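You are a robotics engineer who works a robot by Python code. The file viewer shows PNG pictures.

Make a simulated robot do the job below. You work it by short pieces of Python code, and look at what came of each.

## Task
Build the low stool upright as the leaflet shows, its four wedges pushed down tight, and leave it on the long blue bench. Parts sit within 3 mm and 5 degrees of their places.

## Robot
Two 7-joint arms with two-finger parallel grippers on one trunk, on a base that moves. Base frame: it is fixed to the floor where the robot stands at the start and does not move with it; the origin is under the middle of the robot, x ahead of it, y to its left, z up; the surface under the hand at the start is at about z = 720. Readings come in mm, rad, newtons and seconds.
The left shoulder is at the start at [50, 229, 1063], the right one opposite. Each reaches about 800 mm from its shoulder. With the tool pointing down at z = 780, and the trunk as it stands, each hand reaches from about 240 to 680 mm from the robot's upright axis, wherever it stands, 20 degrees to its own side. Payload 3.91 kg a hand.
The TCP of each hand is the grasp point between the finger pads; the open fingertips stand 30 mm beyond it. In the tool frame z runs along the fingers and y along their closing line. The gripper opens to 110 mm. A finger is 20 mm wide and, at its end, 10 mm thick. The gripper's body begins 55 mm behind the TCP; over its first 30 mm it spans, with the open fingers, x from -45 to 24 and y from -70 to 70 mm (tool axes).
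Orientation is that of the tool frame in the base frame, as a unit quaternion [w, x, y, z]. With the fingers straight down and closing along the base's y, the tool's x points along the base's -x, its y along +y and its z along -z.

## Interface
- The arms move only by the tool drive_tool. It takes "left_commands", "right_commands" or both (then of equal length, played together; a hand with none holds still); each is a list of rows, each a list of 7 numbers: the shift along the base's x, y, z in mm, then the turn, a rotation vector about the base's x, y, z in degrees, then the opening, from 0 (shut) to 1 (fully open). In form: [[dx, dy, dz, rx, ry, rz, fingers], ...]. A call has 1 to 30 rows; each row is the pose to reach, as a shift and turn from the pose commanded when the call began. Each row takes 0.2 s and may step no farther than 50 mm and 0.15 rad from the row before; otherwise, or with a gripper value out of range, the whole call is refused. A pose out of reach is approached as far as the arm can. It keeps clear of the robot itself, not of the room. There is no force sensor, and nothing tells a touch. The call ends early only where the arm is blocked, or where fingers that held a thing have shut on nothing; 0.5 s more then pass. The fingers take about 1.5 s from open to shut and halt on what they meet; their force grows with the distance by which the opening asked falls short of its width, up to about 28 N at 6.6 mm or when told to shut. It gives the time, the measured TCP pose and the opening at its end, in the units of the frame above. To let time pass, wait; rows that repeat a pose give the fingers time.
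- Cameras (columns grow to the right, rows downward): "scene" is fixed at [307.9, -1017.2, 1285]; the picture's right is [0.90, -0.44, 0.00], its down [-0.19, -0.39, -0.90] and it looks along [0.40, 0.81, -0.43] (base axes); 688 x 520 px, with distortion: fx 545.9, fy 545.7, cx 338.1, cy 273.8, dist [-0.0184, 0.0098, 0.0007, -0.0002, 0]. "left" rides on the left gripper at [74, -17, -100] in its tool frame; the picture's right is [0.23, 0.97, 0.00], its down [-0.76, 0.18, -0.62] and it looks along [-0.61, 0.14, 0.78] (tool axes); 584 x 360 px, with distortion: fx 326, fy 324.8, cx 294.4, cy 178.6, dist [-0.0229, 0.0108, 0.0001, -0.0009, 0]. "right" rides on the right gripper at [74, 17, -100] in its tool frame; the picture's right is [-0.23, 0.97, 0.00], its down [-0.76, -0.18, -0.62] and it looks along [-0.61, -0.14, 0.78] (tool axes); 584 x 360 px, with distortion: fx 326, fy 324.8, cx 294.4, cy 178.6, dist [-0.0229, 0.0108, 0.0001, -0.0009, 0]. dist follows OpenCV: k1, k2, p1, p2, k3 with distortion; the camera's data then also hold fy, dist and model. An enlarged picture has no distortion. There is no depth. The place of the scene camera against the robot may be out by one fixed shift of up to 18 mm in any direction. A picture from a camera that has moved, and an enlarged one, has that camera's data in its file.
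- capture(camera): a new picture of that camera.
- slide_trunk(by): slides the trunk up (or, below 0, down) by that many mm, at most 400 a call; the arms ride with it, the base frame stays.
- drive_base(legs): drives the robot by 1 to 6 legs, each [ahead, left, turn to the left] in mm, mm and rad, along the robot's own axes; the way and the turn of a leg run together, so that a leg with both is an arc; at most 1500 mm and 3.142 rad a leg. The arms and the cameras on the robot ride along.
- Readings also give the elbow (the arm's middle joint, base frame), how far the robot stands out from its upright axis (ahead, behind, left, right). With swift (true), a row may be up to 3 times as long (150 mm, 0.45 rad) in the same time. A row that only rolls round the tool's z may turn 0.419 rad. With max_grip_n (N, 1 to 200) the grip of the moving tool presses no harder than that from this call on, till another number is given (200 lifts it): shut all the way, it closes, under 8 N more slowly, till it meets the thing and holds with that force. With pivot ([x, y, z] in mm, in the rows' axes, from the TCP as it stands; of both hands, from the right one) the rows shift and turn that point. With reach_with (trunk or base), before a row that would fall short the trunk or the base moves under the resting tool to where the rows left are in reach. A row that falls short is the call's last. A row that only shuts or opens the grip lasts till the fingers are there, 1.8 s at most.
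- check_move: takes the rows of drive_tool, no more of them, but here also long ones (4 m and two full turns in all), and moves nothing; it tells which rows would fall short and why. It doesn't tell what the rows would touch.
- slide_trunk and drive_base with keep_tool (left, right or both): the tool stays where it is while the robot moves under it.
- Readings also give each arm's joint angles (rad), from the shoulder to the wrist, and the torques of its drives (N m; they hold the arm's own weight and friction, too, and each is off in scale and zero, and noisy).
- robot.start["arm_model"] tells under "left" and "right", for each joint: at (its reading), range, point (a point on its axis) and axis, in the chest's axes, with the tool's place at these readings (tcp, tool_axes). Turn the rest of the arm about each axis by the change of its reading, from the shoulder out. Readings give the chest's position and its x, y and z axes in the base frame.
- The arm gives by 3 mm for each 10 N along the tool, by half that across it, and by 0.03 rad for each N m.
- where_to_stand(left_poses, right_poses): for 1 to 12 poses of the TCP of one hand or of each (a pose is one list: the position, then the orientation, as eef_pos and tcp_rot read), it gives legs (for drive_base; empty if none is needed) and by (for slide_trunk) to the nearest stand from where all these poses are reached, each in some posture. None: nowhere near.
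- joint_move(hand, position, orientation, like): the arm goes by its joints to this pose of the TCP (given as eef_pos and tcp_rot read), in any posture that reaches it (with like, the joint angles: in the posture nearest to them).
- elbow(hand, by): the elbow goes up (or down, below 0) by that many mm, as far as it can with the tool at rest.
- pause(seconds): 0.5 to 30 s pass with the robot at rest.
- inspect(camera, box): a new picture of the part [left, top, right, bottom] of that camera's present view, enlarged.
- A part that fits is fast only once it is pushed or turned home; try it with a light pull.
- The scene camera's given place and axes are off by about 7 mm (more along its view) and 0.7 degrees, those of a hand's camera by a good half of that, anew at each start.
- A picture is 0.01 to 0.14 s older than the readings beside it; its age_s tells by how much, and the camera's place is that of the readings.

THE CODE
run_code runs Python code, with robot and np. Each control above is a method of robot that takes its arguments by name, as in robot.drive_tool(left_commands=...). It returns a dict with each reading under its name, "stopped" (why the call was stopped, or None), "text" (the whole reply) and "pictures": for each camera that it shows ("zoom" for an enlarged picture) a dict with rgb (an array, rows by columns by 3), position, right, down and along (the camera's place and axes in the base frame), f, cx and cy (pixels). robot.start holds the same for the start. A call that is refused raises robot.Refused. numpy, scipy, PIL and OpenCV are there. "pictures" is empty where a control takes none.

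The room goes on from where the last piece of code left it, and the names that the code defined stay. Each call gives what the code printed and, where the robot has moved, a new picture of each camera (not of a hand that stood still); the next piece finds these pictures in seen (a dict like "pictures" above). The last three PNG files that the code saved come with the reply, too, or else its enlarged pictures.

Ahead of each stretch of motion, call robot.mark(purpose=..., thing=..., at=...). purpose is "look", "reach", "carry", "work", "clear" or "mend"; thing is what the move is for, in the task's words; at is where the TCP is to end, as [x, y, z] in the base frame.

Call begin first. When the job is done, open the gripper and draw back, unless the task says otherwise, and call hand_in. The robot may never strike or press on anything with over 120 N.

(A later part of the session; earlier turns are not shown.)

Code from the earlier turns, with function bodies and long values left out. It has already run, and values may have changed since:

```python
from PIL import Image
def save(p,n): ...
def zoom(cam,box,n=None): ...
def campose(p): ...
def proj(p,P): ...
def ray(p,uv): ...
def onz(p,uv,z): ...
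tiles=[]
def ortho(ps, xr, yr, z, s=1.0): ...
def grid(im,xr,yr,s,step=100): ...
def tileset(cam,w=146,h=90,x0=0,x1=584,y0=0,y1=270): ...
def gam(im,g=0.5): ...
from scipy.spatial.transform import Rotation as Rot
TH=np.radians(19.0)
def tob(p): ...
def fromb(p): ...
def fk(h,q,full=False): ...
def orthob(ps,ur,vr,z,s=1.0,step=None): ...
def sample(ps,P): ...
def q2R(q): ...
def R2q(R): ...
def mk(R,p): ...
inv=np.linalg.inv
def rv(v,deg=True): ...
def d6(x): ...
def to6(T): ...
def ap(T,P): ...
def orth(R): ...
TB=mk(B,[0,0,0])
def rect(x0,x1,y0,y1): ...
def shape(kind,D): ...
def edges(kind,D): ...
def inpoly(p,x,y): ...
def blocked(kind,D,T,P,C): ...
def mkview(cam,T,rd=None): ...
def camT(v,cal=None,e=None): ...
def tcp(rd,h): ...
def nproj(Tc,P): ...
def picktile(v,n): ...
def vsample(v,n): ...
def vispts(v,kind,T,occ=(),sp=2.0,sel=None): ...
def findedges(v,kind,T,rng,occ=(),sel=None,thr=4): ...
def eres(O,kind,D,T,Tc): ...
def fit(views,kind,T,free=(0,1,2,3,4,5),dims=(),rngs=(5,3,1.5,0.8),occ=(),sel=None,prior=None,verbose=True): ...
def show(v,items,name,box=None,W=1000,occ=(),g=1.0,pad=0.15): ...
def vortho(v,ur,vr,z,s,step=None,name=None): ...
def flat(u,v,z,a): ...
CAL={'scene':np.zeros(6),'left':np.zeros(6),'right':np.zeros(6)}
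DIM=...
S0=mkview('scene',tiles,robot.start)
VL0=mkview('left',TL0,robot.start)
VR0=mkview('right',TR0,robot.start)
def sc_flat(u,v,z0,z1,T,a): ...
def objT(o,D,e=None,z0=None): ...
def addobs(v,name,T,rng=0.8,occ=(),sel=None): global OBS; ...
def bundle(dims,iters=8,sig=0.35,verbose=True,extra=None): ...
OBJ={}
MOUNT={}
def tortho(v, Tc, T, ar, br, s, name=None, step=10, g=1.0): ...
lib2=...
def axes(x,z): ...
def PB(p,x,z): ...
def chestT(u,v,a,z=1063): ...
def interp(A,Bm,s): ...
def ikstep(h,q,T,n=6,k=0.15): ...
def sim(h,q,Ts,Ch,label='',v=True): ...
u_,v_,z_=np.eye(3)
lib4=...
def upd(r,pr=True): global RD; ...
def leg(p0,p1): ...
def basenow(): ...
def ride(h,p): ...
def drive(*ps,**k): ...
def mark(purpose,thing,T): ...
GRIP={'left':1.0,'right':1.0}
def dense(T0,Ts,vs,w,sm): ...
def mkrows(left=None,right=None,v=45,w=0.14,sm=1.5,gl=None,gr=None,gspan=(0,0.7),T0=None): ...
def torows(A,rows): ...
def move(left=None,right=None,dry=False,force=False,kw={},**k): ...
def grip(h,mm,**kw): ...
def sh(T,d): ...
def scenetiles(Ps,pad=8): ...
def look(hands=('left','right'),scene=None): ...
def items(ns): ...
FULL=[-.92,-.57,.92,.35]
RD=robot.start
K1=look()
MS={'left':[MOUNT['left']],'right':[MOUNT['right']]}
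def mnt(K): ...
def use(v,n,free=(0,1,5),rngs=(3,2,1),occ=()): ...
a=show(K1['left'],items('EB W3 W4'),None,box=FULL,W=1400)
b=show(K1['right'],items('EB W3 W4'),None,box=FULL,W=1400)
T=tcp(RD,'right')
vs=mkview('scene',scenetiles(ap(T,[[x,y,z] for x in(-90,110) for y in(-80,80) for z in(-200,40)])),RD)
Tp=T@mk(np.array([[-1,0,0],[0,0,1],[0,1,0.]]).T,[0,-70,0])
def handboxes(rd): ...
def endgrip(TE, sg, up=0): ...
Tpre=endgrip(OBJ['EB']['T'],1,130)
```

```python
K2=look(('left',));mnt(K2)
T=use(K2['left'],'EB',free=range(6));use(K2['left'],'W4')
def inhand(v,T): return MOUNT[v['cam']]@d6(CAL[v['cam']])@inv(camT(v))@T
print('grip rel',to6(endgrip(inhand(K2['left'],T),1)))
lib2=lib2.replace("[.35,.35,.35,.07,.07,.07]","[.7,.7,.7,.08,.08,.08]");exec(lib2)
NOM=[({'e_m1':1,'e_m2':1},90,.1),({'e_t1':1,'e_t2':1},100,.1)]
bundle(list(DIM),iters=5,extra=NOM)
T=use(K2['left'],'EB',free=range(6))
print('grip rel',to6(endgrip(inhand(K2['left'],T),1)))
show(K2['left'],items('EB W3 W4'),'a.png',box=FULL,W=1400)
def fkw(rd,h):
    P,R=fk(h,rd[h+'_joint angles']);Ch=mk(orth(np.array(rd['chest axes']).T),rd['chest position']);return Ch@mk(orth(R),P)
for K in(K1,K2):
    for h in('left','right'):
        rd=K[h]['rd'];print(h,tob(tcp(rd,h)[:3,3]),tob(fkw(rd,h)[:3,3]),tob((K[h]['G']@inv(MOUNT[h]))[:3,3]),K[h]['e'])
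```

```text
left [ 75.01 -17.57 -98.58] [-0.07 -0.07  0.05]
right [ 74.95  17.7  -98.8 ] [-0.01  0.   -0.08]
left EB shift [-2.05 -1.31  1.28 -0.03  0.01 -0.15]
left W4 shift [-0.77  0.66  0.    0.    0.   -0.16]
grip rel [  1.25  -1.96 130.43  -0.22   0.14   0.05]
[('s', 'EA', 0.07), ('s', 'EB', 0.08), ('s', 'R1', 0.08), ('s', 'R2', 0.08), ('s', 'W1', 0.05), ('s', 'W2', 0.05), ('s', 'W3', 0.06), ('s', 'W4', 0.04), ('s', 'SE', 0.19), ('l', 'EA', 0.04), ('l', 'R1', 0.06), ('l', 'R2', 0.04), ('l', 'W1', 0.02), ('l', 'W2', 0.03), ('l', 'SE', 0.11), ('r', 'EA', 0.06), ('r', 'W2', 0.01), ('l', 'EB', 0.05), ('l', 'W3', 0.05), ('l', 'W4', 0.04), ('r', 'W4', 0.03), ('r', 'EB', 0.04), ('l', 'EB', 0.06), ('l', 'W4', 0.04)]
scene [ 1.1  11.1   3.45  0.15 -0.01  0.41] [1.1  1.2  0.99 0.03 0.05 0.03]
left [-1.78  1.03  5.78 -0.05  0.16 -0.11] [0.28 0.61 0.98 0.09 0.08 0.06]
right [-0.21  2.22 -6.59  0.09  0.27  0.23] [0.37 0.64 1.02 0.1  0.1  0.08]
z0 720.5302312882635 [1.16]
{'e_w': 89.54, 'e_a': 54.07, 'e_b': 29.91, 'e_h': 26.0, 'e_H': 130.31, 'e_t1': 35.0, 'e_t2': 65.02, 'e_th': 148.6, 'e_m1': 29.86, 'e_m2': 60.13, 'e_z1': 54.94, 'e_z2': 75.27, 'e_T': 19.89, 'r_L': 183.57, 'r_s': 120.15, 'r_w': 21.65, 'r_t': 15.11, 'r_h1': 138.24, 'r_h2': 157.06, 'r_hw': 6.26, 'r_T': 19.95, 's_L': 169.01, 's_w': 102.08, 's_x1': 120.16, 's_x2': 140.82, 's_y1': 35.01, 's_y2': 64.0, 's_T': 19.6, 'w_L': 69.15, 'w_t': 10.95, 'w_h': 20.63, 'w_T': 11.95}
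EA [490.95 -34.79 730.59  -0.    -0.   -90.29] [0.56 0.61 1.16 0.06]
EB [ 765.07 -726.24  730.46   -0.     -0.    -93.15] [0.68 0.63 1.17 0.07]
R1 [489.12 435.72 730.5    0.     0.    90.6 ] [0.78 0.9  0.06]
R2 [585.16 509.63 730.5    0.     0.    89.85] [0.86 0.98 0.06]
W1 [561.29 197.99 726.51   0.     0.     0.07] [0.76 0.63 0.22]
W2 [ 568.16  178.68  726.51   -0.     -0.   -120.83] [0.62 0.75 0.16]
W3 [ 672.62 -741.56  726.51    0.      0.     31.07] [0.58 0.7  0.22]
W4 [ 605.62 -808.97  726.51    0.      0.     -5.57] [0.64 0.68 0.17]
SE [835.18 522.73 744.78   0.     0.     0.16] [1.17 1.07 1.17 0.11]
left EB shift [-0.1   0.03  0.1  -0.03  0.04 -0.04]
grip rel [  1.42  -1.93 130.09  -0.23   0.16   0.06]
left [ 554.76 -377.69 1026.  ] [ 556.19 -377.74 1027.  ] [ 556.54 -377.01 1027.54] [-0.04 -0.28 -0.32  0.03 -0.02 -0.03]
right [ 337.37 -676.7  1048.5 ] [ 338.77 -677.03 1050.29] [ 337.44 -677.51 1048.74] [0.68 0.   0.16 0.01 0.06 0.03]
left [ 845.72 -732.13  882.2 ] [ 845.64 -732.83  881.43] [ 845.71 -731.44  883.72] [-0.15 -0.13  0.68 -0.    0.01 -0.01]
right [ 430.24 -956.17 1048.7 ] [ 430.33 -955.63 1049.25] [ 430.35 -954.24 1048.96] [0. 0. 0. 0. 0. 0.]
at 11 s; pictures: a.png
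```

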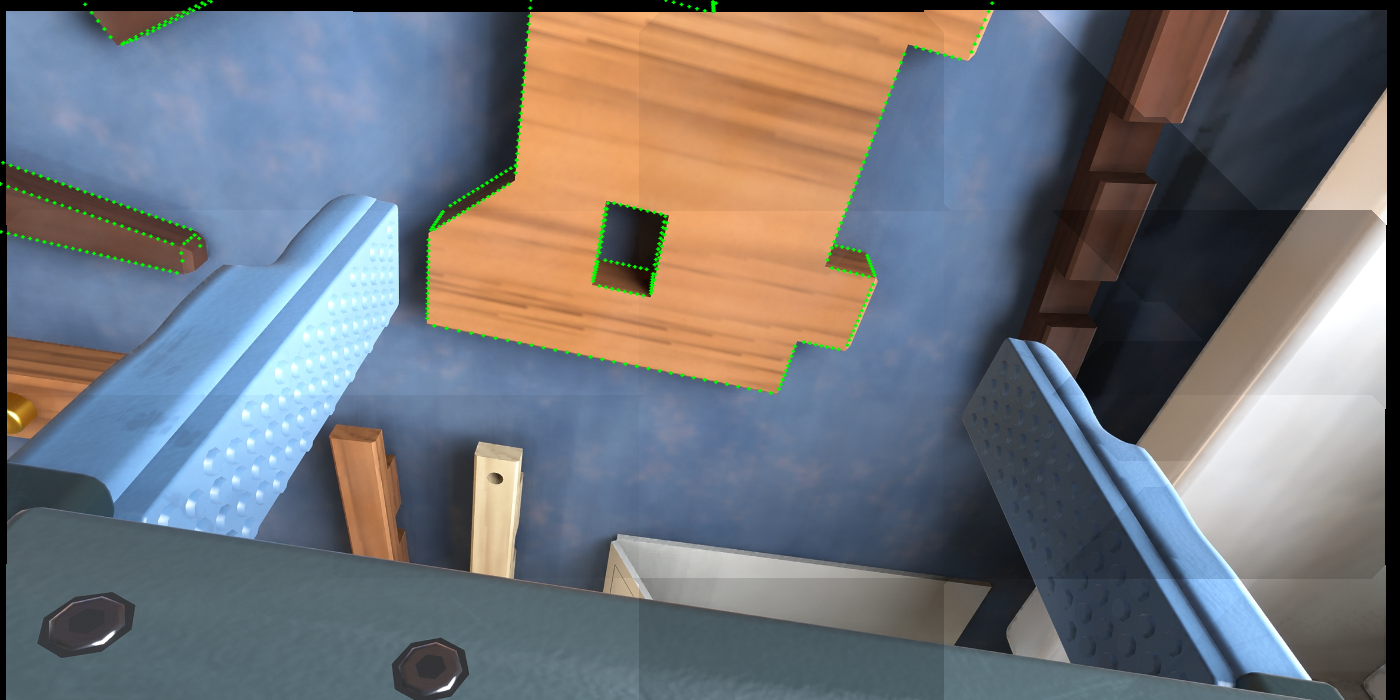

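```python
rel=endgrip(inhand(K2['left'],T),1)
for h,s in(('left',-1),('right',1)):
    Rm=orth(np.mean([M[:3,:3] for M in MS[h]],0));new=mk(Rm,[74,17*s,-98.5])
    CAL[h]=to6(inv(new)@MOUNT[h]@d6(CAL[h]));MOUNT[h]=new
def avgT(Ts,w=None): return mk(orth(np.average([T[:3,:3] for T in Ts],0,w)),np.average([T[:3,3] for T in Ts],0,w))
def fixG(v):
    h=v['cam'];v.setdefault('G0',v['G']);v['G']=avgT([v['G0'],tcp(v['rd'],h)@MOUNT[h],fkw(v['rd'],h)@MOUNT[h]],[1,1.5,.5])
for v in(VL0,VR0,K1['left'],K1['right'],K2['left'],K2['right']): fixG(v)
look0=look
def look(*a,**k):
    K=look0(*a,**k);mnt(K);fixG(K['left']);fixG(K['right']);return K
Tg=tcp(RD,'left')@rel
mark('reach','first end of the stool',Tg)
move(left=[sh(Tg,[0,0,35]),Tg],v=[40,15])
K3=look(('left',))
T=use(K3['left'],'EB',free=range(6))
print('grip rel',to6(endgrip(inhand(K3['left'],T),1)))
show(K3['left'],[('end',T)],'a.png',box=FULL,W=1400);
```

```text
7 rows; every row is in reach
t 13.2 stopped None base [ 119.94 -677.88] -48.3 chest z 1063.1 out [577.0, 295.0, 564.0, 295.0]
  left [ 842.81 -728.59  753.4 ] x [0.055, 0.998, 0.002] z [0.003, 0.002, -1.0] w 109.8 q [ 75.  57. -89.  56. -91.  76. 134.] tq [14.01, 1.75, 4.75, -0.87, -0.01, -0.09, -0.07] elb [ 631. -528. 1016.]
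  right [ 430.15 -956.13 1048.8 ] x [-0.667, 0.745, 0.0] z [0.0, 0.0, -1.0] w 110.0 q [102.   3. -72.  81. -81. 110. -99.] tq [10.64, 0.51, 5.37, -1.07, -0.05, -0.17, 0.0] elb [  186. -1091.  1133.]
left [ 73.35 -16.66 -98.28] [ 0.18  0.   -0.03]
right [ 74.95  17.7  -98.7 ] [-0.01  0.01 -0.05]
left EB shift [ 0.19  0.58 -0.44  0.09 -0.06  0.08]
grip rel [-1.67  0.94  0.42  0.09 -0.27 -0.08]
at 13 s; pictures: scene, left, a.png
```

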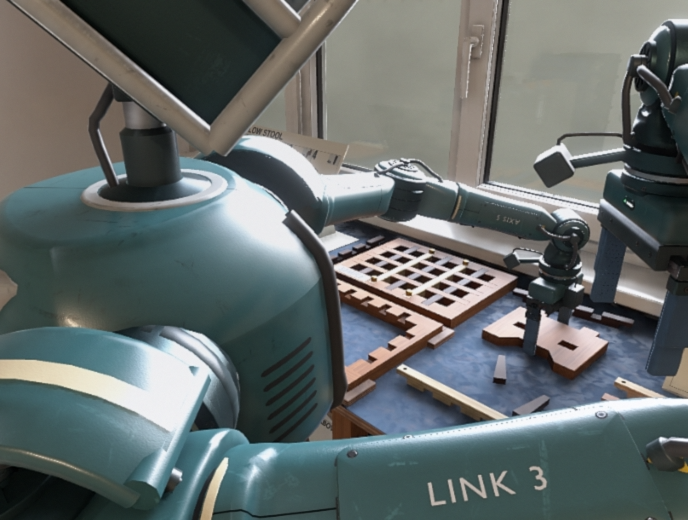

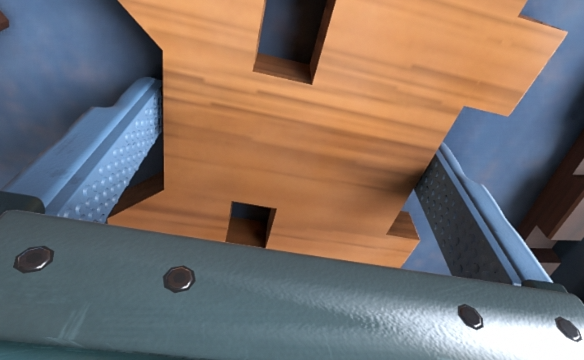

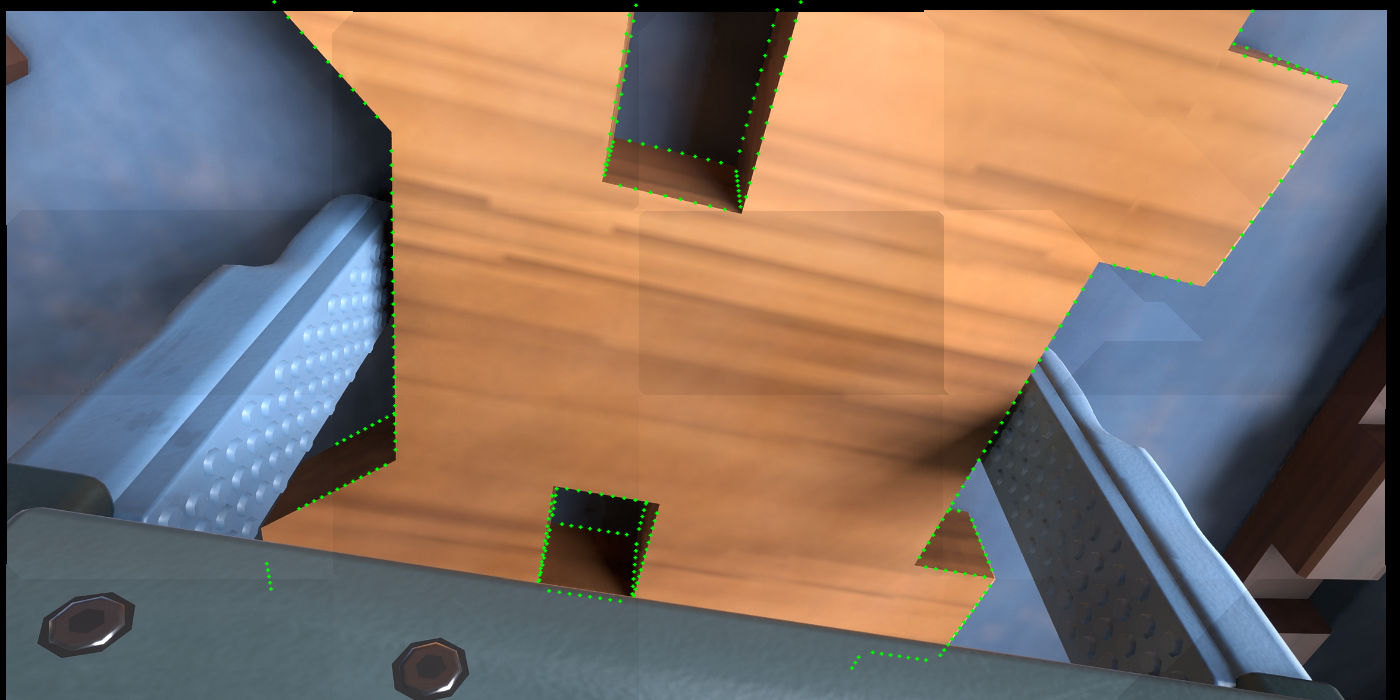

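```python
grip('left',0)
Tn=tcp(RD,'left')
C2p=(115,455,0)
Hrob=inv(chestT(*C2p))@PB([551,682.5,900],u_,-v_)
Th=chestT(*basenow())@Hrob
mark('carry','first end of the stool',Th)
mid=interp(Tn,Th,0.2);mid[2,3]=880
move(left=[sh(Tn,[0,0,45]),mid,Th],v=[25,40,40])
```

```text
t 14.2 stopped None base [ 119.94 -677.88] -48.3 chest z 1063.1 out [577.0, 295.0, 563.0, 295.0]
  left [ 841.94 -730.51  751.6 ] x [0.055, 0.998, 0.004] z [0.005, 0.003, -1.0] w 103.6 q [ 75.  57. -89.  56. -91.  76. 134.] tq [14.4, 1.43, 4.77, -1.59, 0.02, 0.24, -0.13] elb [ 630. -529. 1016.]
  right [ 430.24 -956.17 1048.8 ] x [-0.667, 0.745, 0.0] z [0.0, 0.0, -1.0] w 110.0 q [102.   3. -72.  81. -81. 110. -99.] tq [10.43, 0.7, 5.27, -1.34, 0.0, -0.1, -0.09] elb [  186. -1091.  1133.]
22 rows; every row is in reach
t 19.0 stopped None base [ 119.94 -677.88] -48.3 chest z 1063.9 out [537.0, 295.0, 570.0, 295.0]
  left [ 581.01 -851.87  901.  ] x [0.663, -0.749, -0.003] z [-0.749, -0.663, 0.001] w 103.6 q [ 56.  68. -75.  90.  -6.  69. -18.] tq [12.85, 3.31, 6.65, 0.9, 1.97, 0.61, 0.03] elb [ 610. -461.  991.]
  right [ 430.4  -956.33 1048.6 ] x [-0.667, 0.745, 0.0] z [0.0, 0.0, -1.0] w 110.0 q [102.   3. -72.  81. -81. 110. -98.] tq [10.61, 0.58, 5.14, -1.31, -0.04, -0.13, -0.06] elb [  186. -1091.  1133.]
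at 19 s; pictures: scene, left
```

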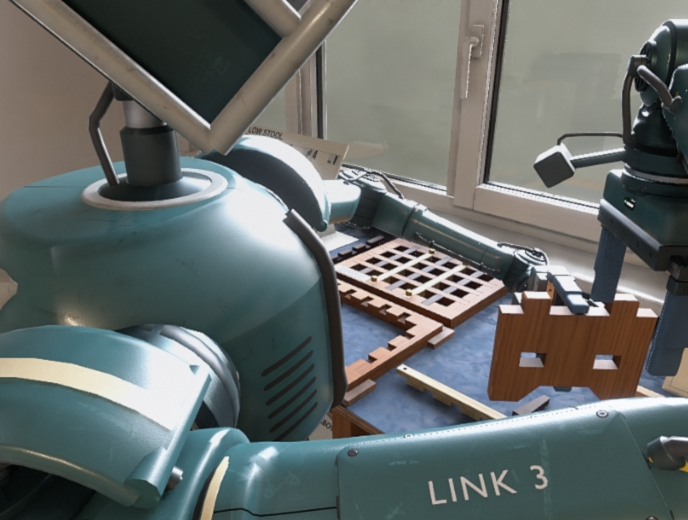

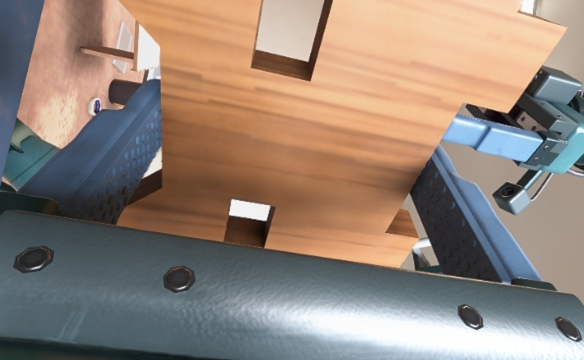

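```python
def handT(K,h): v=K[h];return v['G']@d6(v['e'])@inv(MOUNT[h])
HB=inhand(K3['left'],T)
OBJ['HB']=dict(kind='end',T=HB,free=tuple(range(6)),hand='left')
def useh(K,cam,n,free=range(6),rngs=(3,2,1),occ=(),add=True,prior=[10,10,10,3,3,3],T0=None):
    o=OBJ[n];H=handT(K,o['hand']);v=K[cam]
    T=fit([v],o['kind'],H@o['T'] if T0 is None else T0,free=free,rngs=rngs,occ=occ,prior=prior,verbose=False)
    if add: addobs(v,n,T,0.8,occ)
    print(cam,n,'shift',to6(inv(H@o['T'])@T));return T
K4=look(('left',),scene=[('end',tcp(RD,'left')@HB)])
Ta=useh(K4,'left','HB');Tb=useh(K4,'scene','HB',rngs=(5,4,3,2,1))
bundle(list(DIM),iters=5,extra=NOM)
show(K4['scene'],[('end',handT(K4,'left')@OBJ['HB']['T'])],'a.png',W=1000,g=.7)
zoom('left',[430,60,584,220],'b.png');
```

```text
left [  74.02  -17.83 -100.2 ] [ 0.01 -0.12  0.05]
right [ 74.9   17.62 -98.8 ] [-0.    0.   -0.04]
left HB shift [-0.97 -0.84  0.05 -0.08  0.01  0.02]
scene HB shift [ 0.4   0.31 -0.69 -0.57 -0.18 -0.14]
[('s', 'EA', 0.08), ('s', 'EB', 0.09), ('s', 'R1', 0.08), ('s', 'R2', 0.08), ('s', 'W1', 0.06), ('s', 'W2', 0.06), ('s', 'W3', 0.06), ('s', 'W4', 0.04), ('s', 'SE', 0.2), ('l', 'EA', 0.04), ('l', 'R1', 0.06), ('l', 'R2', 0.04), ('l', 'W1', 0.02), ('l', 'W2', 0.03), ('l', 'SE', 0.11), ('r', 'EA', 0.05), ('r', 'W2', 0.02), ('l', 'EB', 0.06), ('l', 'W3', 0.04), ('l', 'W4', 0.05), ('r', 'W4', 0.04), ('r', 'EB', 0.04), ('l', 'W4', 0.04), ('l', 'EB', 0.05), ('l', 'EB', 0.03), ('l', 'HB', 0.05), ('s', 'HB', 0.06)]
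scene [ 2.45 11.85  3.89  0.14 -0.06  0.41] [0.85 0.71 0.66 0.02 0.05 0.02]
left [-2.1  -0.09  6.96 -0.05  0.16 -0.16] [0.25 0.44 0.61 0.07 0.06 0.05]
right [-0.52  2.69 -5.81  0.12  0.21  0.2 ] [0.36 0.52 0.72 0.1  0.1  0.07]
z0 719.5537521024471 [0.66]
{'e_w': 89.64, 'e_a': 54.12, 'e_b': 29.96, 'e_h': 26.02, 'e_H': 130.22, 'e_t1': 35.0, 'e_t2': 65.01, 'e_th': 148.52, 'e_m1': 29.82, 'e_m2': 60.18, 'e_z1': 54.88, 'e_z2': 75.29, 'e_T': 19.9, 'r_L': 183.58, 'r_s': 120.14, 'r_w': 21.66, 'r_t': 15.11, 'r_h1': 138.23, 'r_h2': 157.06, 'r_hw': 6.26, 'r_T': 19.95, 's_L': 168.9, 's_w': 102.05, 's_x1': 120.08, 's_x2': 140.73, 's_y1': 34.98, 's_y2': 63.99, 's_T': 19.62, 'w_L': 69.17, 'w_t': 10.95, 'w_h': 20.63, 'w_T': 11.95}
EA [491.01 -35.36 729.68  -0.    -0.   -90.26] [0.52 0.52 0.65 0.06]
EB [ 765.47 -726.57  729.46   -0.     -0.    -93.12] [0.44 0.42 0.66 0.06]
R1 [488.95 435.38 729.53   0.     0.    90.63] [0.75 0.8  0.05]
R2 [584.94 509.33 729.53   0.     0.    89.89] [0.82 0.85 0.05]
W1 [561.26 197.64 725.53   0.     0.     0.08] [0.66 0.61 0.22]
W2 [ 568.15  178.31  725.53   -0.     -0.   -120.79] [0.6  0.65 0.16]
W3 [ 673.07 -741.98  725.53    0.      0.     31.13] [0.43 0.42 0.22]
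W4 [ 606.15 -809.43  725.53    0.      0.     -5.53] [0.44 0.43 0.17]
SE [834.86 522.46 743.77   0.     0.     0.17] [1.02 1.03 0.73 0.11]
HB [ -0.88 -78.03  22.6    0.02 179.68   0.66] [0.33 0.2  0.68 0.11 0.11 0.07]
at 19 s; pictures: a.png, b.png
```

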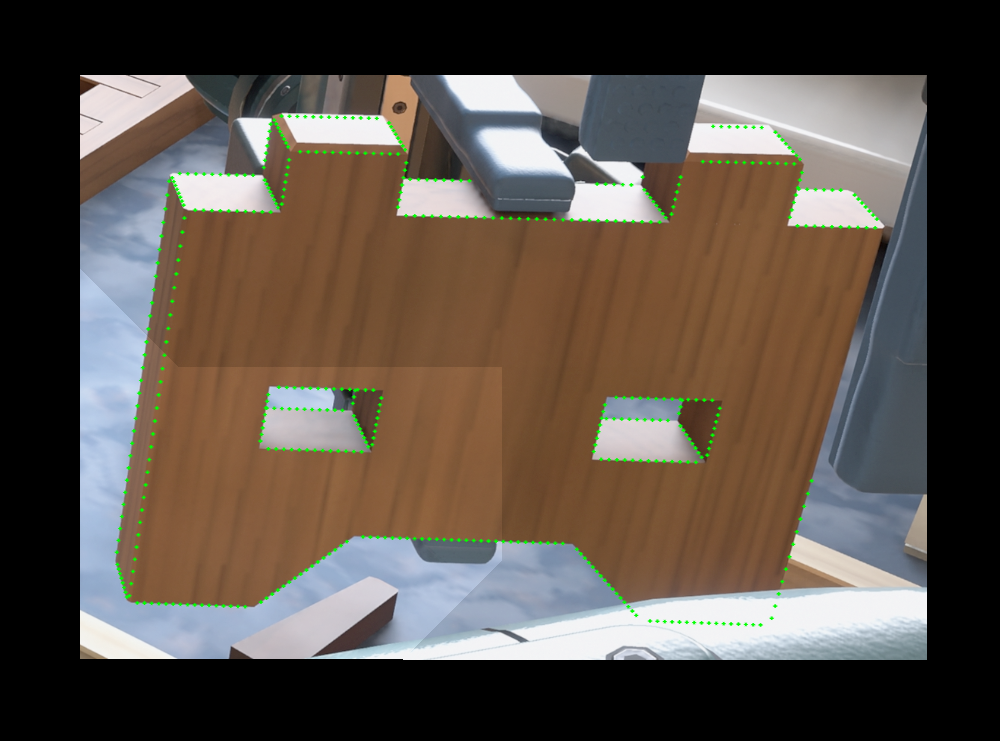

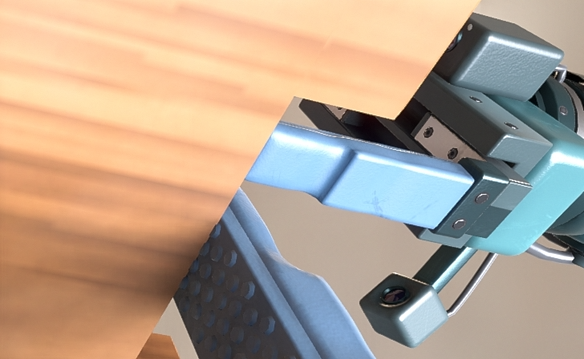

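```python
mark('carry','first end of the stool',ride('left',C2p))
drive((105,-420,0),C2p)
K5=look(('right',),scene=[('end',tcp(RD,'left')@OBJ['HB']['T'])])
```

```text
t 31.4 stopped stopped in leg 2: the robot was blocked (the scanner: something stands in the base's way); the commanded pose is now the measured one base [108.19 208.86] 0.5 chest z 1063.7 out [537.0, 295.0, 570.0, 295.0]
  left [544.15 438.64 901.9 ] x [1.0, 0.004, -0.003] z [0.004, -1.0, -0.0] w 103.6 q [ 56.  68. -75.  90.  -6.  69. -18.] tq [12.06, 3.31, 6.81, 0.81, 1.98, 0.62, -0.06] elb [272. 718. 989.]
  right [ 524.85  257.87 1048.7 ] x [-1.0, -0.006, 0.0] z [0.0, 0.0, -1.0] w 110.0 q [102.   3. -72.  81. -81. 110. -98.] tq [10.58, 0.77, 5.2, -1.33, 0.03, -0.12, -0.09] elb [ 467.  -16. 1132.]
left [  75.05  -19.54 -100.61] [ 0.06 -0.01  0.05]
right [ 75.5  17.7 -99.3] [-0.02  0.03 -0.06]
at 31 s; pictures: scene, right, left, 266_zoom.png, 267_zoom.png, 268_zoom.png
```

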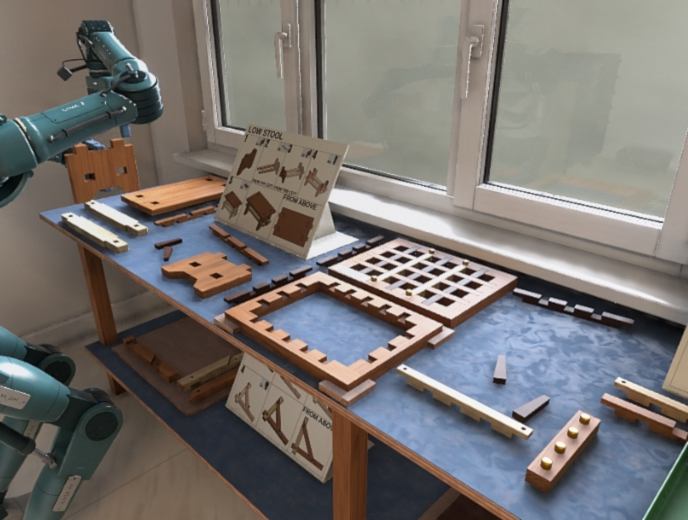

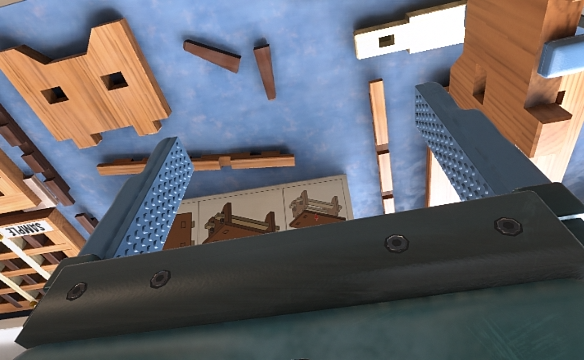

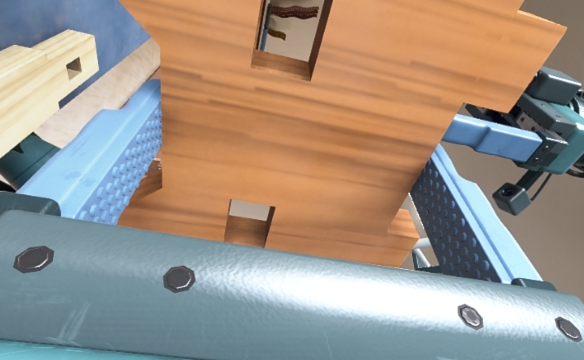

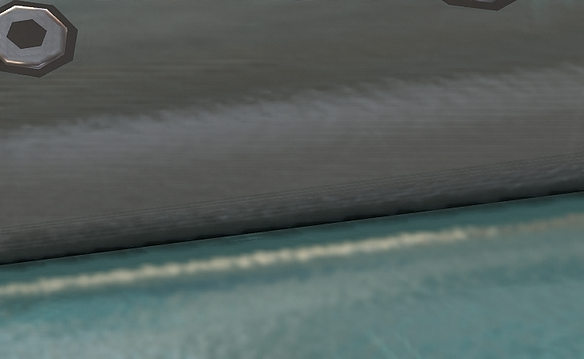

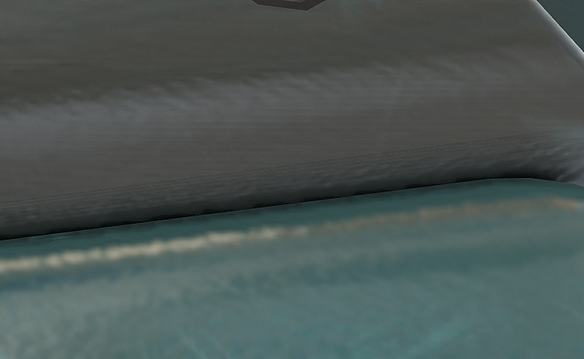

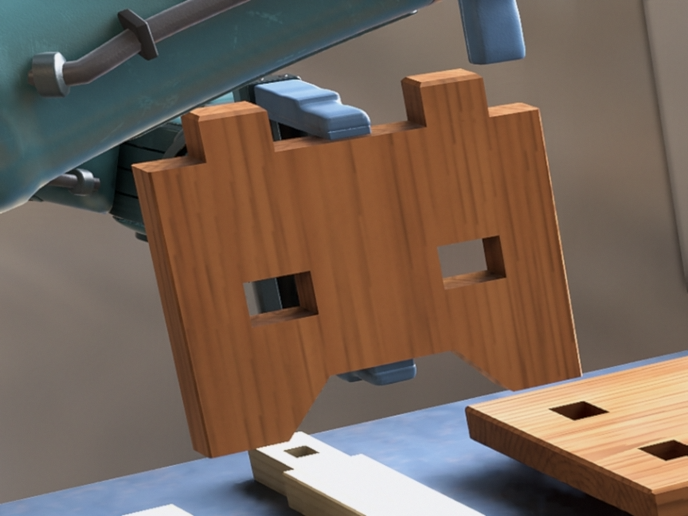

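```python
print(RD['text'][:300])
z=zoom('scene',[0,280,200,520]);Image.fromarray(gam(z['rgb'],.7)).save('a.png')
z=zoom('left',[0,0,180,220]);Image.fromarray(gam(z['rgb'],.8)).save('b.png')
show(K4['left'],[],'c.png',box=[-.92,-.57,-.35,.1],W=900,g=.8);
```

```text
time: 31.4
left_eef_pos: [371.7, 591.9, 901.9]
left_tcp_rot: [0.697, 0.697, 0.119, 0.117]
left_grip_width: 103.6
left_joint angles: [0.97, 1.18, -1.304, 1.573, -0.11, 1.197, -0.309]
left_joint torques: [12.06, 3.31, 6.81, 0.81, 1.98, 0.62, -0.06]
left_elbow: [23.1, 767.2, 989.0]
right_eef_pos: [412.
at 31 s; pictures: a.png, b.png, c.png
```

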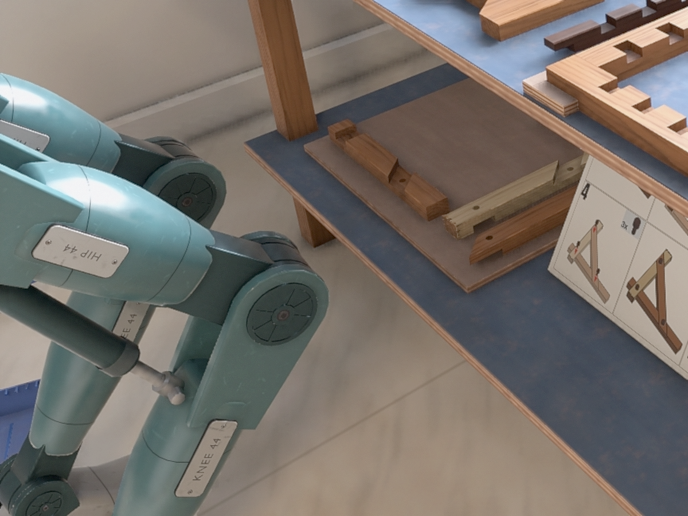

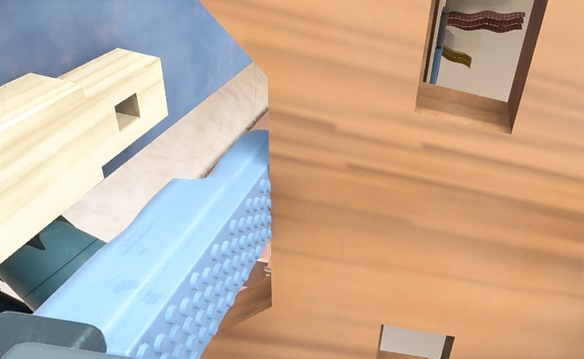

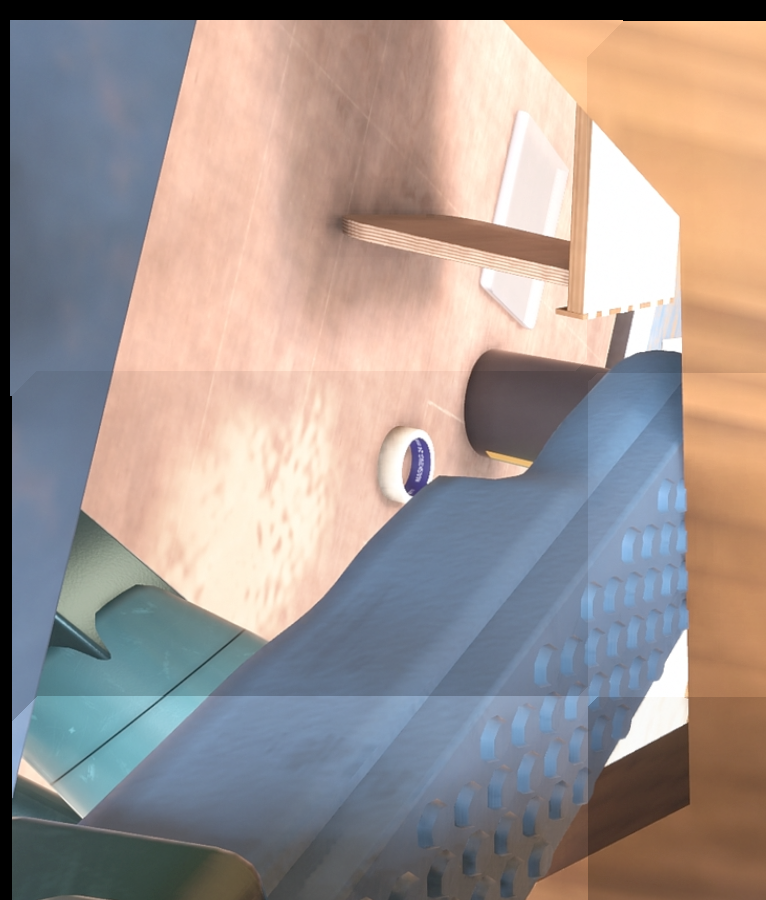

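```python
for n in('EA','W1','W2','R2'): use(K5['right'],n,occ=[('end',handT(K5,'left')@OBJ['HB']['T'])])
useh(K5,'left','HB');useh(K5,'scene','HB');useh(K5,'right','HB')
bundle(list(DIM),iters=4,extra=NOM)
def railgrip(TR,tilt=30,off=0,up=0):
    s,c=np.sin(np.radians(tilt)),np.cos(np.radians(tilt))
    R=axes([1,0,0],[s,0,-c]);tip=np.array([off,0,-10+2.5+10*s+up])
    return TR@mk(R,tip-30*R[:,2])
def endgrip2(TE,sg,tilt,up=0):
    s,c=np.sin(np.radians(tilt)),np.cos(np.radians(tilt))
    R=axes([-sg,0,0],[s,0,-c]);tip=np.array([4*s,78.1,-10+2+10*abs(s)+up])
    return TE@mk(R,tip-30*R[:,2])
def upright(u,v,z,sg): return TB@mk(np.c_[[sg,0,0],[0,0,1],[0,-sg,0]],[u,v,z])
for st in[(150,200,10)]:
    C2=chestT(*st);C2b=chestT(*st,981);vB=565
    q=sim('left',RD['left_joint angles'],[PB([551,vB+22.5,880],u_,-v_)],C2,'hold')
    q=sim('left',q,[PB([551,vB+22.5,798],u_,-v_),PB([551,vB+50,798],u_,-v_)],C2b,'down')
    gA=endgrip2(np.eye(4),-1,20)
    q=sim('right',RD['right_joint angles'],[railgrip(OBJ['R2']['T'],up=60),railgrip(OBJ['R2']['T']),railgrip(flat(596,vB-205,867,90)),railgrip(flat(596,vB-130,867,90)),railgrip(OBJ['R1']['T']),railgrip(flat(506,vB-205,867,90)),railgrip(flat(506,vB-130,867,90)),PB([560,150,960],u_,-z_),sh(OBJ['EA']['T']@gA,[0,0,100]),OBJ['EA']['T']@gA,sh(OBJ['EA']['T']@gA,[0,0,100]),upright(551,vB-330,802,1)@gA,upright(551,vB-260,802,1)@gA],C2,'R')
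    print(inv(TB)@upright(551,vB-260,802,1)@gA)
z=zoom('scene',[150,190,210,225]);Image.fromarray(gam(z['rgb'],.35)).save('a.png')
vz=mkview('scene',[t for t in tiles]);Image.fromarray(gam(vortho(vz,(620,1060),(330,760),719.6,2.5,50),.35)).save('b.png')
```

```text
right EA shift [-0.29 -0.51  0.    0.    0.   -0.14]
right W1 shift [-0.38 -0.5   0.    0.    0.   -0.03]
right W2 shift [ 0.51 -0.12  0.    0.    0.   -0.1 ]
right R2 shift [-0.99 -0.03  0.    0.    0.   -0.08]
left HB shift [-0.08 -0.18 -0.33  0.19  0.2   0.03]
scene HB shift [-1.81 -0.88  3.29 -0.16  0.03  0.01]
right HB shift [-1.02 -0.96  0.24 -0.03 -0.16 -0.19]
[('s', 'EA', 0.09), ('s', 'EB', 0.1), ('s', 'R1', 0.08), ('s', 'R2', 0.09), ('s', 'W1', 0.07), ('s', 'W2', 0.05), ('s', 'W3', 0.06), ('s', 'W4', 0.04), ('s', 'SE', 0.23), ('l', 'EA', 0.05), ('l', 'R1', 0.06), ('l', 'R2', 0.04), ('l', 'W1', 0.03), ('l', 'W2', 0.04), ('l', 'SE', 0.12), ('r', 'EA', 0.05), ('r', 'W2', 0.01), ('l', 'EB', 0.08), ('l', 'W3', 0.05), ('l', 'W4', 0.05), ('r', 'W4', 0.04), ('r', 'EB', 0.09), ('l', 'W4', 0.04), ('l', 'EB', 0.07), ('l', 'EB', 0.02), ('l', 'HB', 0.08), ('s', 'HB', 0.06), ('r', 'EA', 0.06), ('r', 'W1', 0.03), ('r', 'W2', 0.03), ('r', 'R2', 0.08), ('l', 'HB', 0.14), ('s', 'HB', 0.13), ('r', 'HB', 0.04)]
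scene [ 2.7  11.9   3.93  0.15 -0.08  0.39] [0.67 0.56 0.59 0.02 0.03 0.02]
left [-2.1  -0.1   6.71 -0.08  0.15 -0.18] [0.23 0.36 0.43 0.06 0.06 0.04]
right [-0.6   3.05 -6.11  0.19  0.24  0.15] [0.27 0.39 0.56 0.06 0.07 0.05]
z0 719.6665380286737 [0.44]
{'e_w': 89.61, 'e_a': 54.1, 'e_b': 29.96, 'e_h': 25.99, 'e_H': 130.12, 'e_t1': 34.98, 'e_t2': 65.0, 'e_th': 148.45, 'e_m1': 29.8, 'e_m2': 60.18, 'e_z1': 54.84, 'e_z2': 75.26, 'e_T': 19.93, 'r_L': 183.53, 'r_s': 120.11, 'r_w': 21.66, 'r_t': 15.09, 'r_h1': 138.14, 'r_h2': 157.02, 'r_hw': 6.28, 'r_T': 19.96, 's_L': 169.02, 's_w': 102.02, 's_x1': 120.13, 's_x2': 140.79, 's_y1': 34.9, 's_y2': 63.88, 's_T': 19.58, 'w_L': 69.16, 'w_t': 10.95, 'w_h': 20.62, 'w_T': 11.97}
EA [490.74 -35.45 729.76  -0.    -0.   -90.25] [0.37 0.34 0.44 0.04]
EB [ 765.47 -726.4   729.65   -0.     -0.    -93.12] [0.39 0.4  0.45 0.04]
R1 [488.35 435.03 729.64   0.     0.    90.66] [0.51 0.45 0.03]
R2 [584.29 509.02 729.64   0.     0.    89.91] [0.55 0.49 0.03]
W1 [560.75 197.42 725.65   0.     0.     0.15] [0.39 0.42 0.16]
W2 [ 567.69  178.14  725.65   -0.     -0.   -120.77] [0.41 0.39 0.13]
W3 [ 673.1  -741.86  725.65    0.      0.     31.15] [0.41 0.39 0.2 ]
W4 [ 606.29 -809.35  725.65    0.      0.     -5.49] [0.42 0.41 0.16]
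SE [834.3  522.64 743.86   0.     0.     0.3 ] [0.62 0.69 0.49 0.07]
HB [ -0.71 -78.1   22.42   0.04 179.74   0.6 ] [0.26 0.18 0.47 0.07 0.08 0.05]
hold left [ 60.  58. -76.  58. -11.  99. -18.] margin 16 j 6 err 0.0 travel 83 elbow [274. 709. 976.]
down left [ 61.  58. -78.  58. -10.  99. -19.] margin 16 j 6 err 0.0 travel 4 elbow [275. 710. 896.]
down left [ 63.  56. -80.  50.  -9. 106. -20.] margin 9 j 6 err 0.0 travel 22 elbow [285. 706. 897.]
R right [ 81. -10. -95.  61. -90.  53. -11.] margin 10 j 6 err 0.0 travel 242 elbow [ 520.  108. 1017.]
R right [ 73. -12. -94.  55. -96.  51. -15.] margin 11 j 2 err 0.0 travel 29 elbow [506. 114. 974.]
R right [ 86.  19. -86.  94. -91.  63.  -6.] margin 14 j 2 err 0.0 travel 119 elbow [ 548.  -47. 1043.]
R right [ 86.   5. -87.  80. -91.  62.  -7.] margin 28 j 2 err 0.0 travel 31 elbow [ 546.   29. 1045.]
R right [  73.    4.  -99.   93. -114.   52.   14.] margin 27 j 2 err 0.0 travel 97 elbow [532.  32. 971.]
R right [ 86.  19. -88. 111. -99.  63.  13.] margin 28 j 2 err 0.0 travel 86 elbow [ 548.  -48. 1045.]
R right [ 87.   6. -89.  97. -99.  62.  13.] margin 29 j 2 err 0.0 travel 32 elbow [ 546.   27. 1048.]
R right [106.  38. -93. 113. -75.  92.  85.] margin 23 j 6 err 0.0 travel 201 elbow [ 512. -146. 1135.]
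R right [ 107.   57. -116.  121.  -94.   94.  163.] margin 9 j 7 err 0.0 travel 163 elbow [ 459. -231. 1108.]
R right [  86.   55. -112.  115. -109.   88.  165.] margin 7 j 7 err 0.0 travel 55 elbow [ 471. -223. 1044.]
R right [  98.   59. -105.  121.  -97.  100.  162.] margin 8 j 7 err 0.0 travel 53 elbow [ 458. -237. 1081.]
R right [  22.   55.  -54.  128. -157.    1.  115.] margin 0 j 4 err 18.7 travel 437 elbow [ 361. -245.  891.]
R right [  16.   35.  -47.  124. -134.   16.   81.] margin 12 j 5 err 0.0 travel 109 elbow [ 354. -163.  814.]
[[  0.94   0.     0.34 542.11]
 [ -0.34   0.     0.94 281.39]
 [  0.    -1.     0.   880.1 ]
 [  0.     0.     0.     1.  ]]
at 31 s; pictures: a.png, b.png
```

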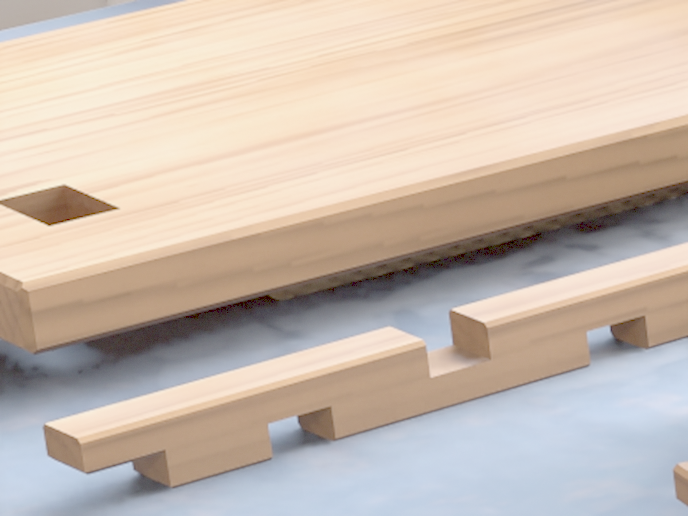

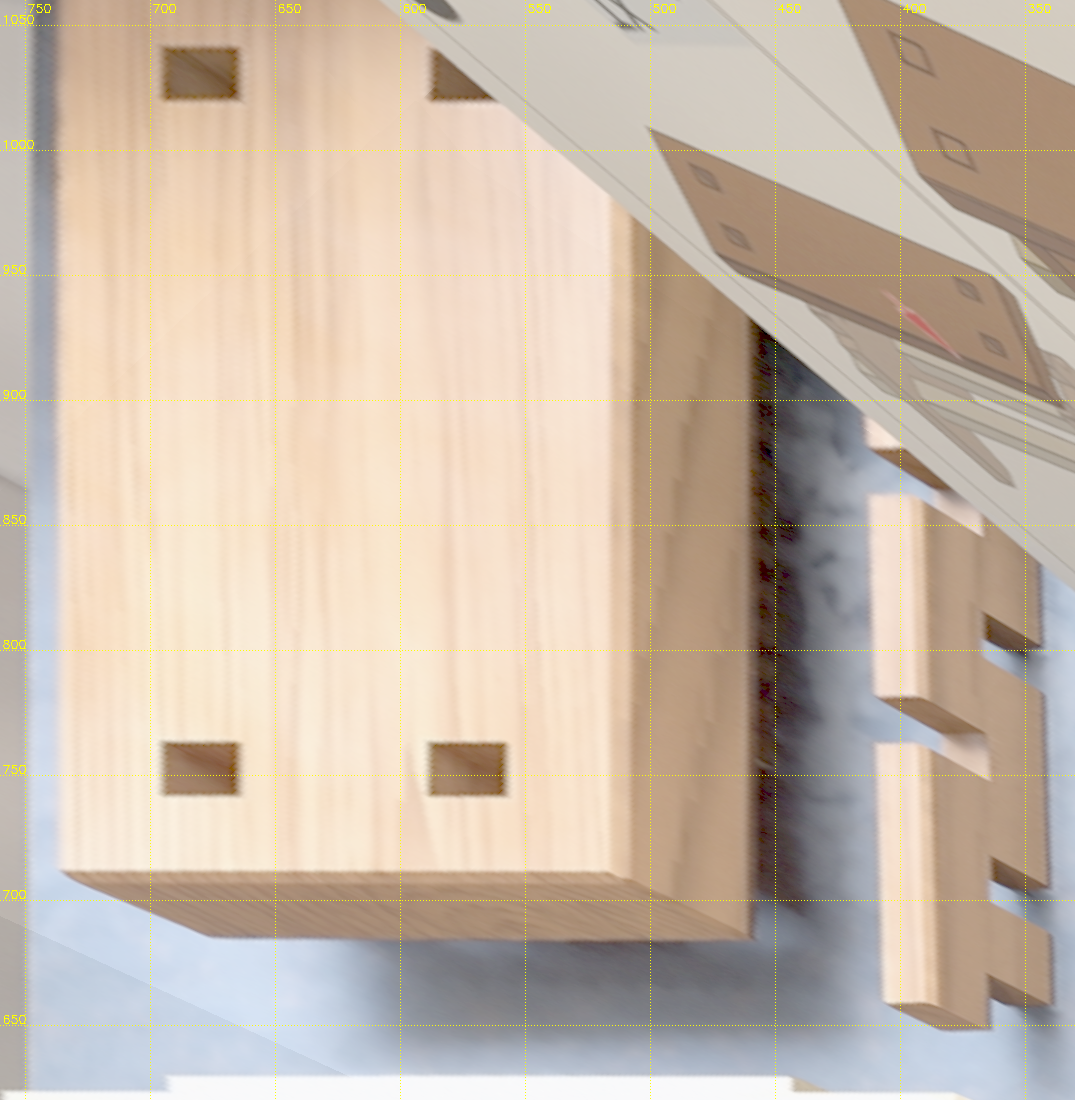

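```python
vB=565
Tg=railgrip(OBJ['R2']['T'])
mark('reach','first rail',Tg)
drive((150,198,10))
TEB=upright(551,vB,802,-1);TL=TEB@inv(OBJ['HB']['T']);print(inv(TB)@TL)
move(left=[TL],right=[sh(Tg,[0,-45,110]),sh(Tg,[0,-5,35]),Tg],v={'left':40,'right':[45,40,18]},gr=68)
```

```text
t 32.6 stopped None base [148.6  198.75] 10.2 chest z 1064.4 out [537.0, 295.0, 570.0, 295.0]
  left [542.4  497.73 900.4 ] x [0.985, 0.171, -0.002] z [0.171, -0.985, -0.002] w 103.6 q [ 56.  68. -75.  90.  -6.  69. -18.] tq [12.39, 3.16, 6.81, 0.88, 1.96, 0.62, -0.05] elb [228. 726. 990.]
  right [ 551.01  316.03 1048.5 ] x [-0.985, -0.173, -0.001] z [0.002, -0.002, -1.0] w 110.0 q [102.   3. -72.  81. -81. 110. -98.] tq [10.49, 1.1, 5.16, -1.21, -0.01, -0.18, -0.04] elb [ 540.   36. 1132.]
[[  1.    -0.     0.   551.58]
 [  0.     0.01  -1.   587.94]
 [  0.     1.     0.01 879.95]
 [  0.     0.     0.     1.  ]]
19 rows; every row is in reach
t 37.4 stopped None base [148.79 198.68] 10.2 chest z 1064.9 out [580.0, 295.0, 549.0, 295.0]
  left [551.76 587.58 879.9 ] x [1.0, 0.008, 0.001] z [0.008, -1.0, 0.003] w 103.6 q [ 59.  58. -74.  59. -11.  99. -18.] tq [14.88, 3.09, 5.74, -0.07, 2.02, 0.58, -0.02] elb [276. 709. 975.]
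  right [584.78 495.51 755.5 ] x [-0.003, 0.867, 0.499] z [0.007, 0.499, -0.867] w 69.0 q [ 72. -12. -92.  55. -99.  52. -14.] tq [11.41, -1.42, 4.55, 1.02, 0.07, -0.48, -0.09] elb [505. 112. 969.]
at 37 s; pictures: scene, right, left
```

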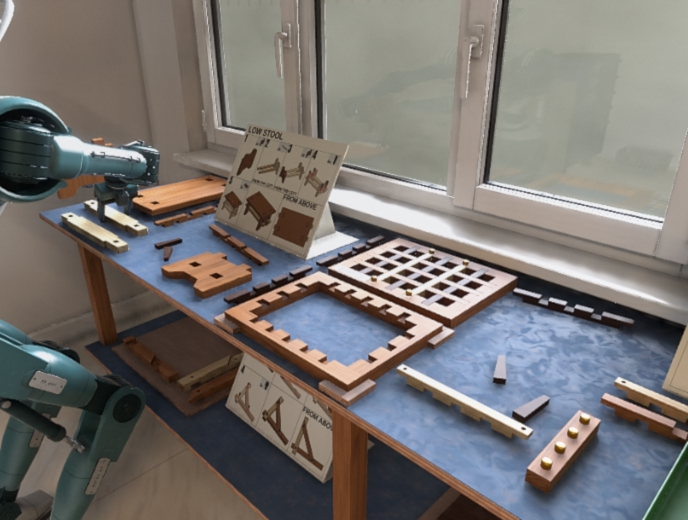

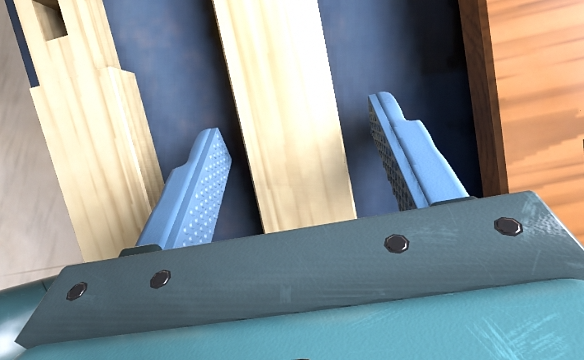

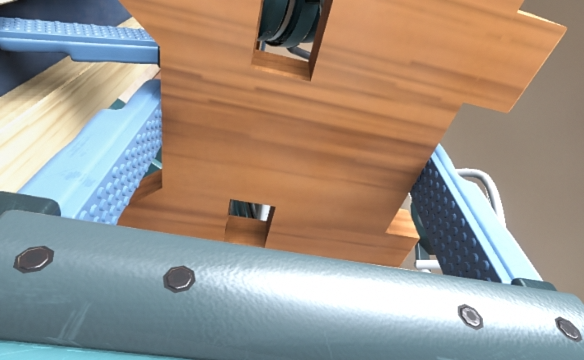

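```python
K6=look()
Tr=use(K6['right'],'R2',free=(1,2,4,5));Tr1=use(K6['right'],'R1',free=(0,1,2,5))
for K in(K4,K5,K6):
    T=useh(K,'left','HB',add=False,rngs=(3,2,1,.5))
print(to6(inhand(K6['right'],Tr)))
show(K6['right'],items('R1 R2 SE'),'a.png',box=FULL,W=1400);
show(K6['left'],[('end',T)],'b.png',box=FULL,W=1400);
```

```text
left [  73.39  -18.86 -100.97] [ 0.01  0.06 -0.12]
right [ 72.46  16.2  -98.93] [-0.13 -0.13  0.04]
right R2 shift [ 0.    0.93 -1.13  0.    0.02 -0.01]
right R1 shift [ 0.02  0.76 -0.72  0.    0.    0.34]
left HB shift [ 0.14  0.06 -0.22  0.16 -0.07  0.04]
left HB shift [ 0.02 -0.11 -0.32  0.16  0.12  0.03]
left HB shift [ 0.12  0.05 -0.15  0.1   0.    0.04]
[  -0.99   -0.9    30.26 -173.59   -0.17  -46.34]
at 37 s; pictures: a.png, b.png
```

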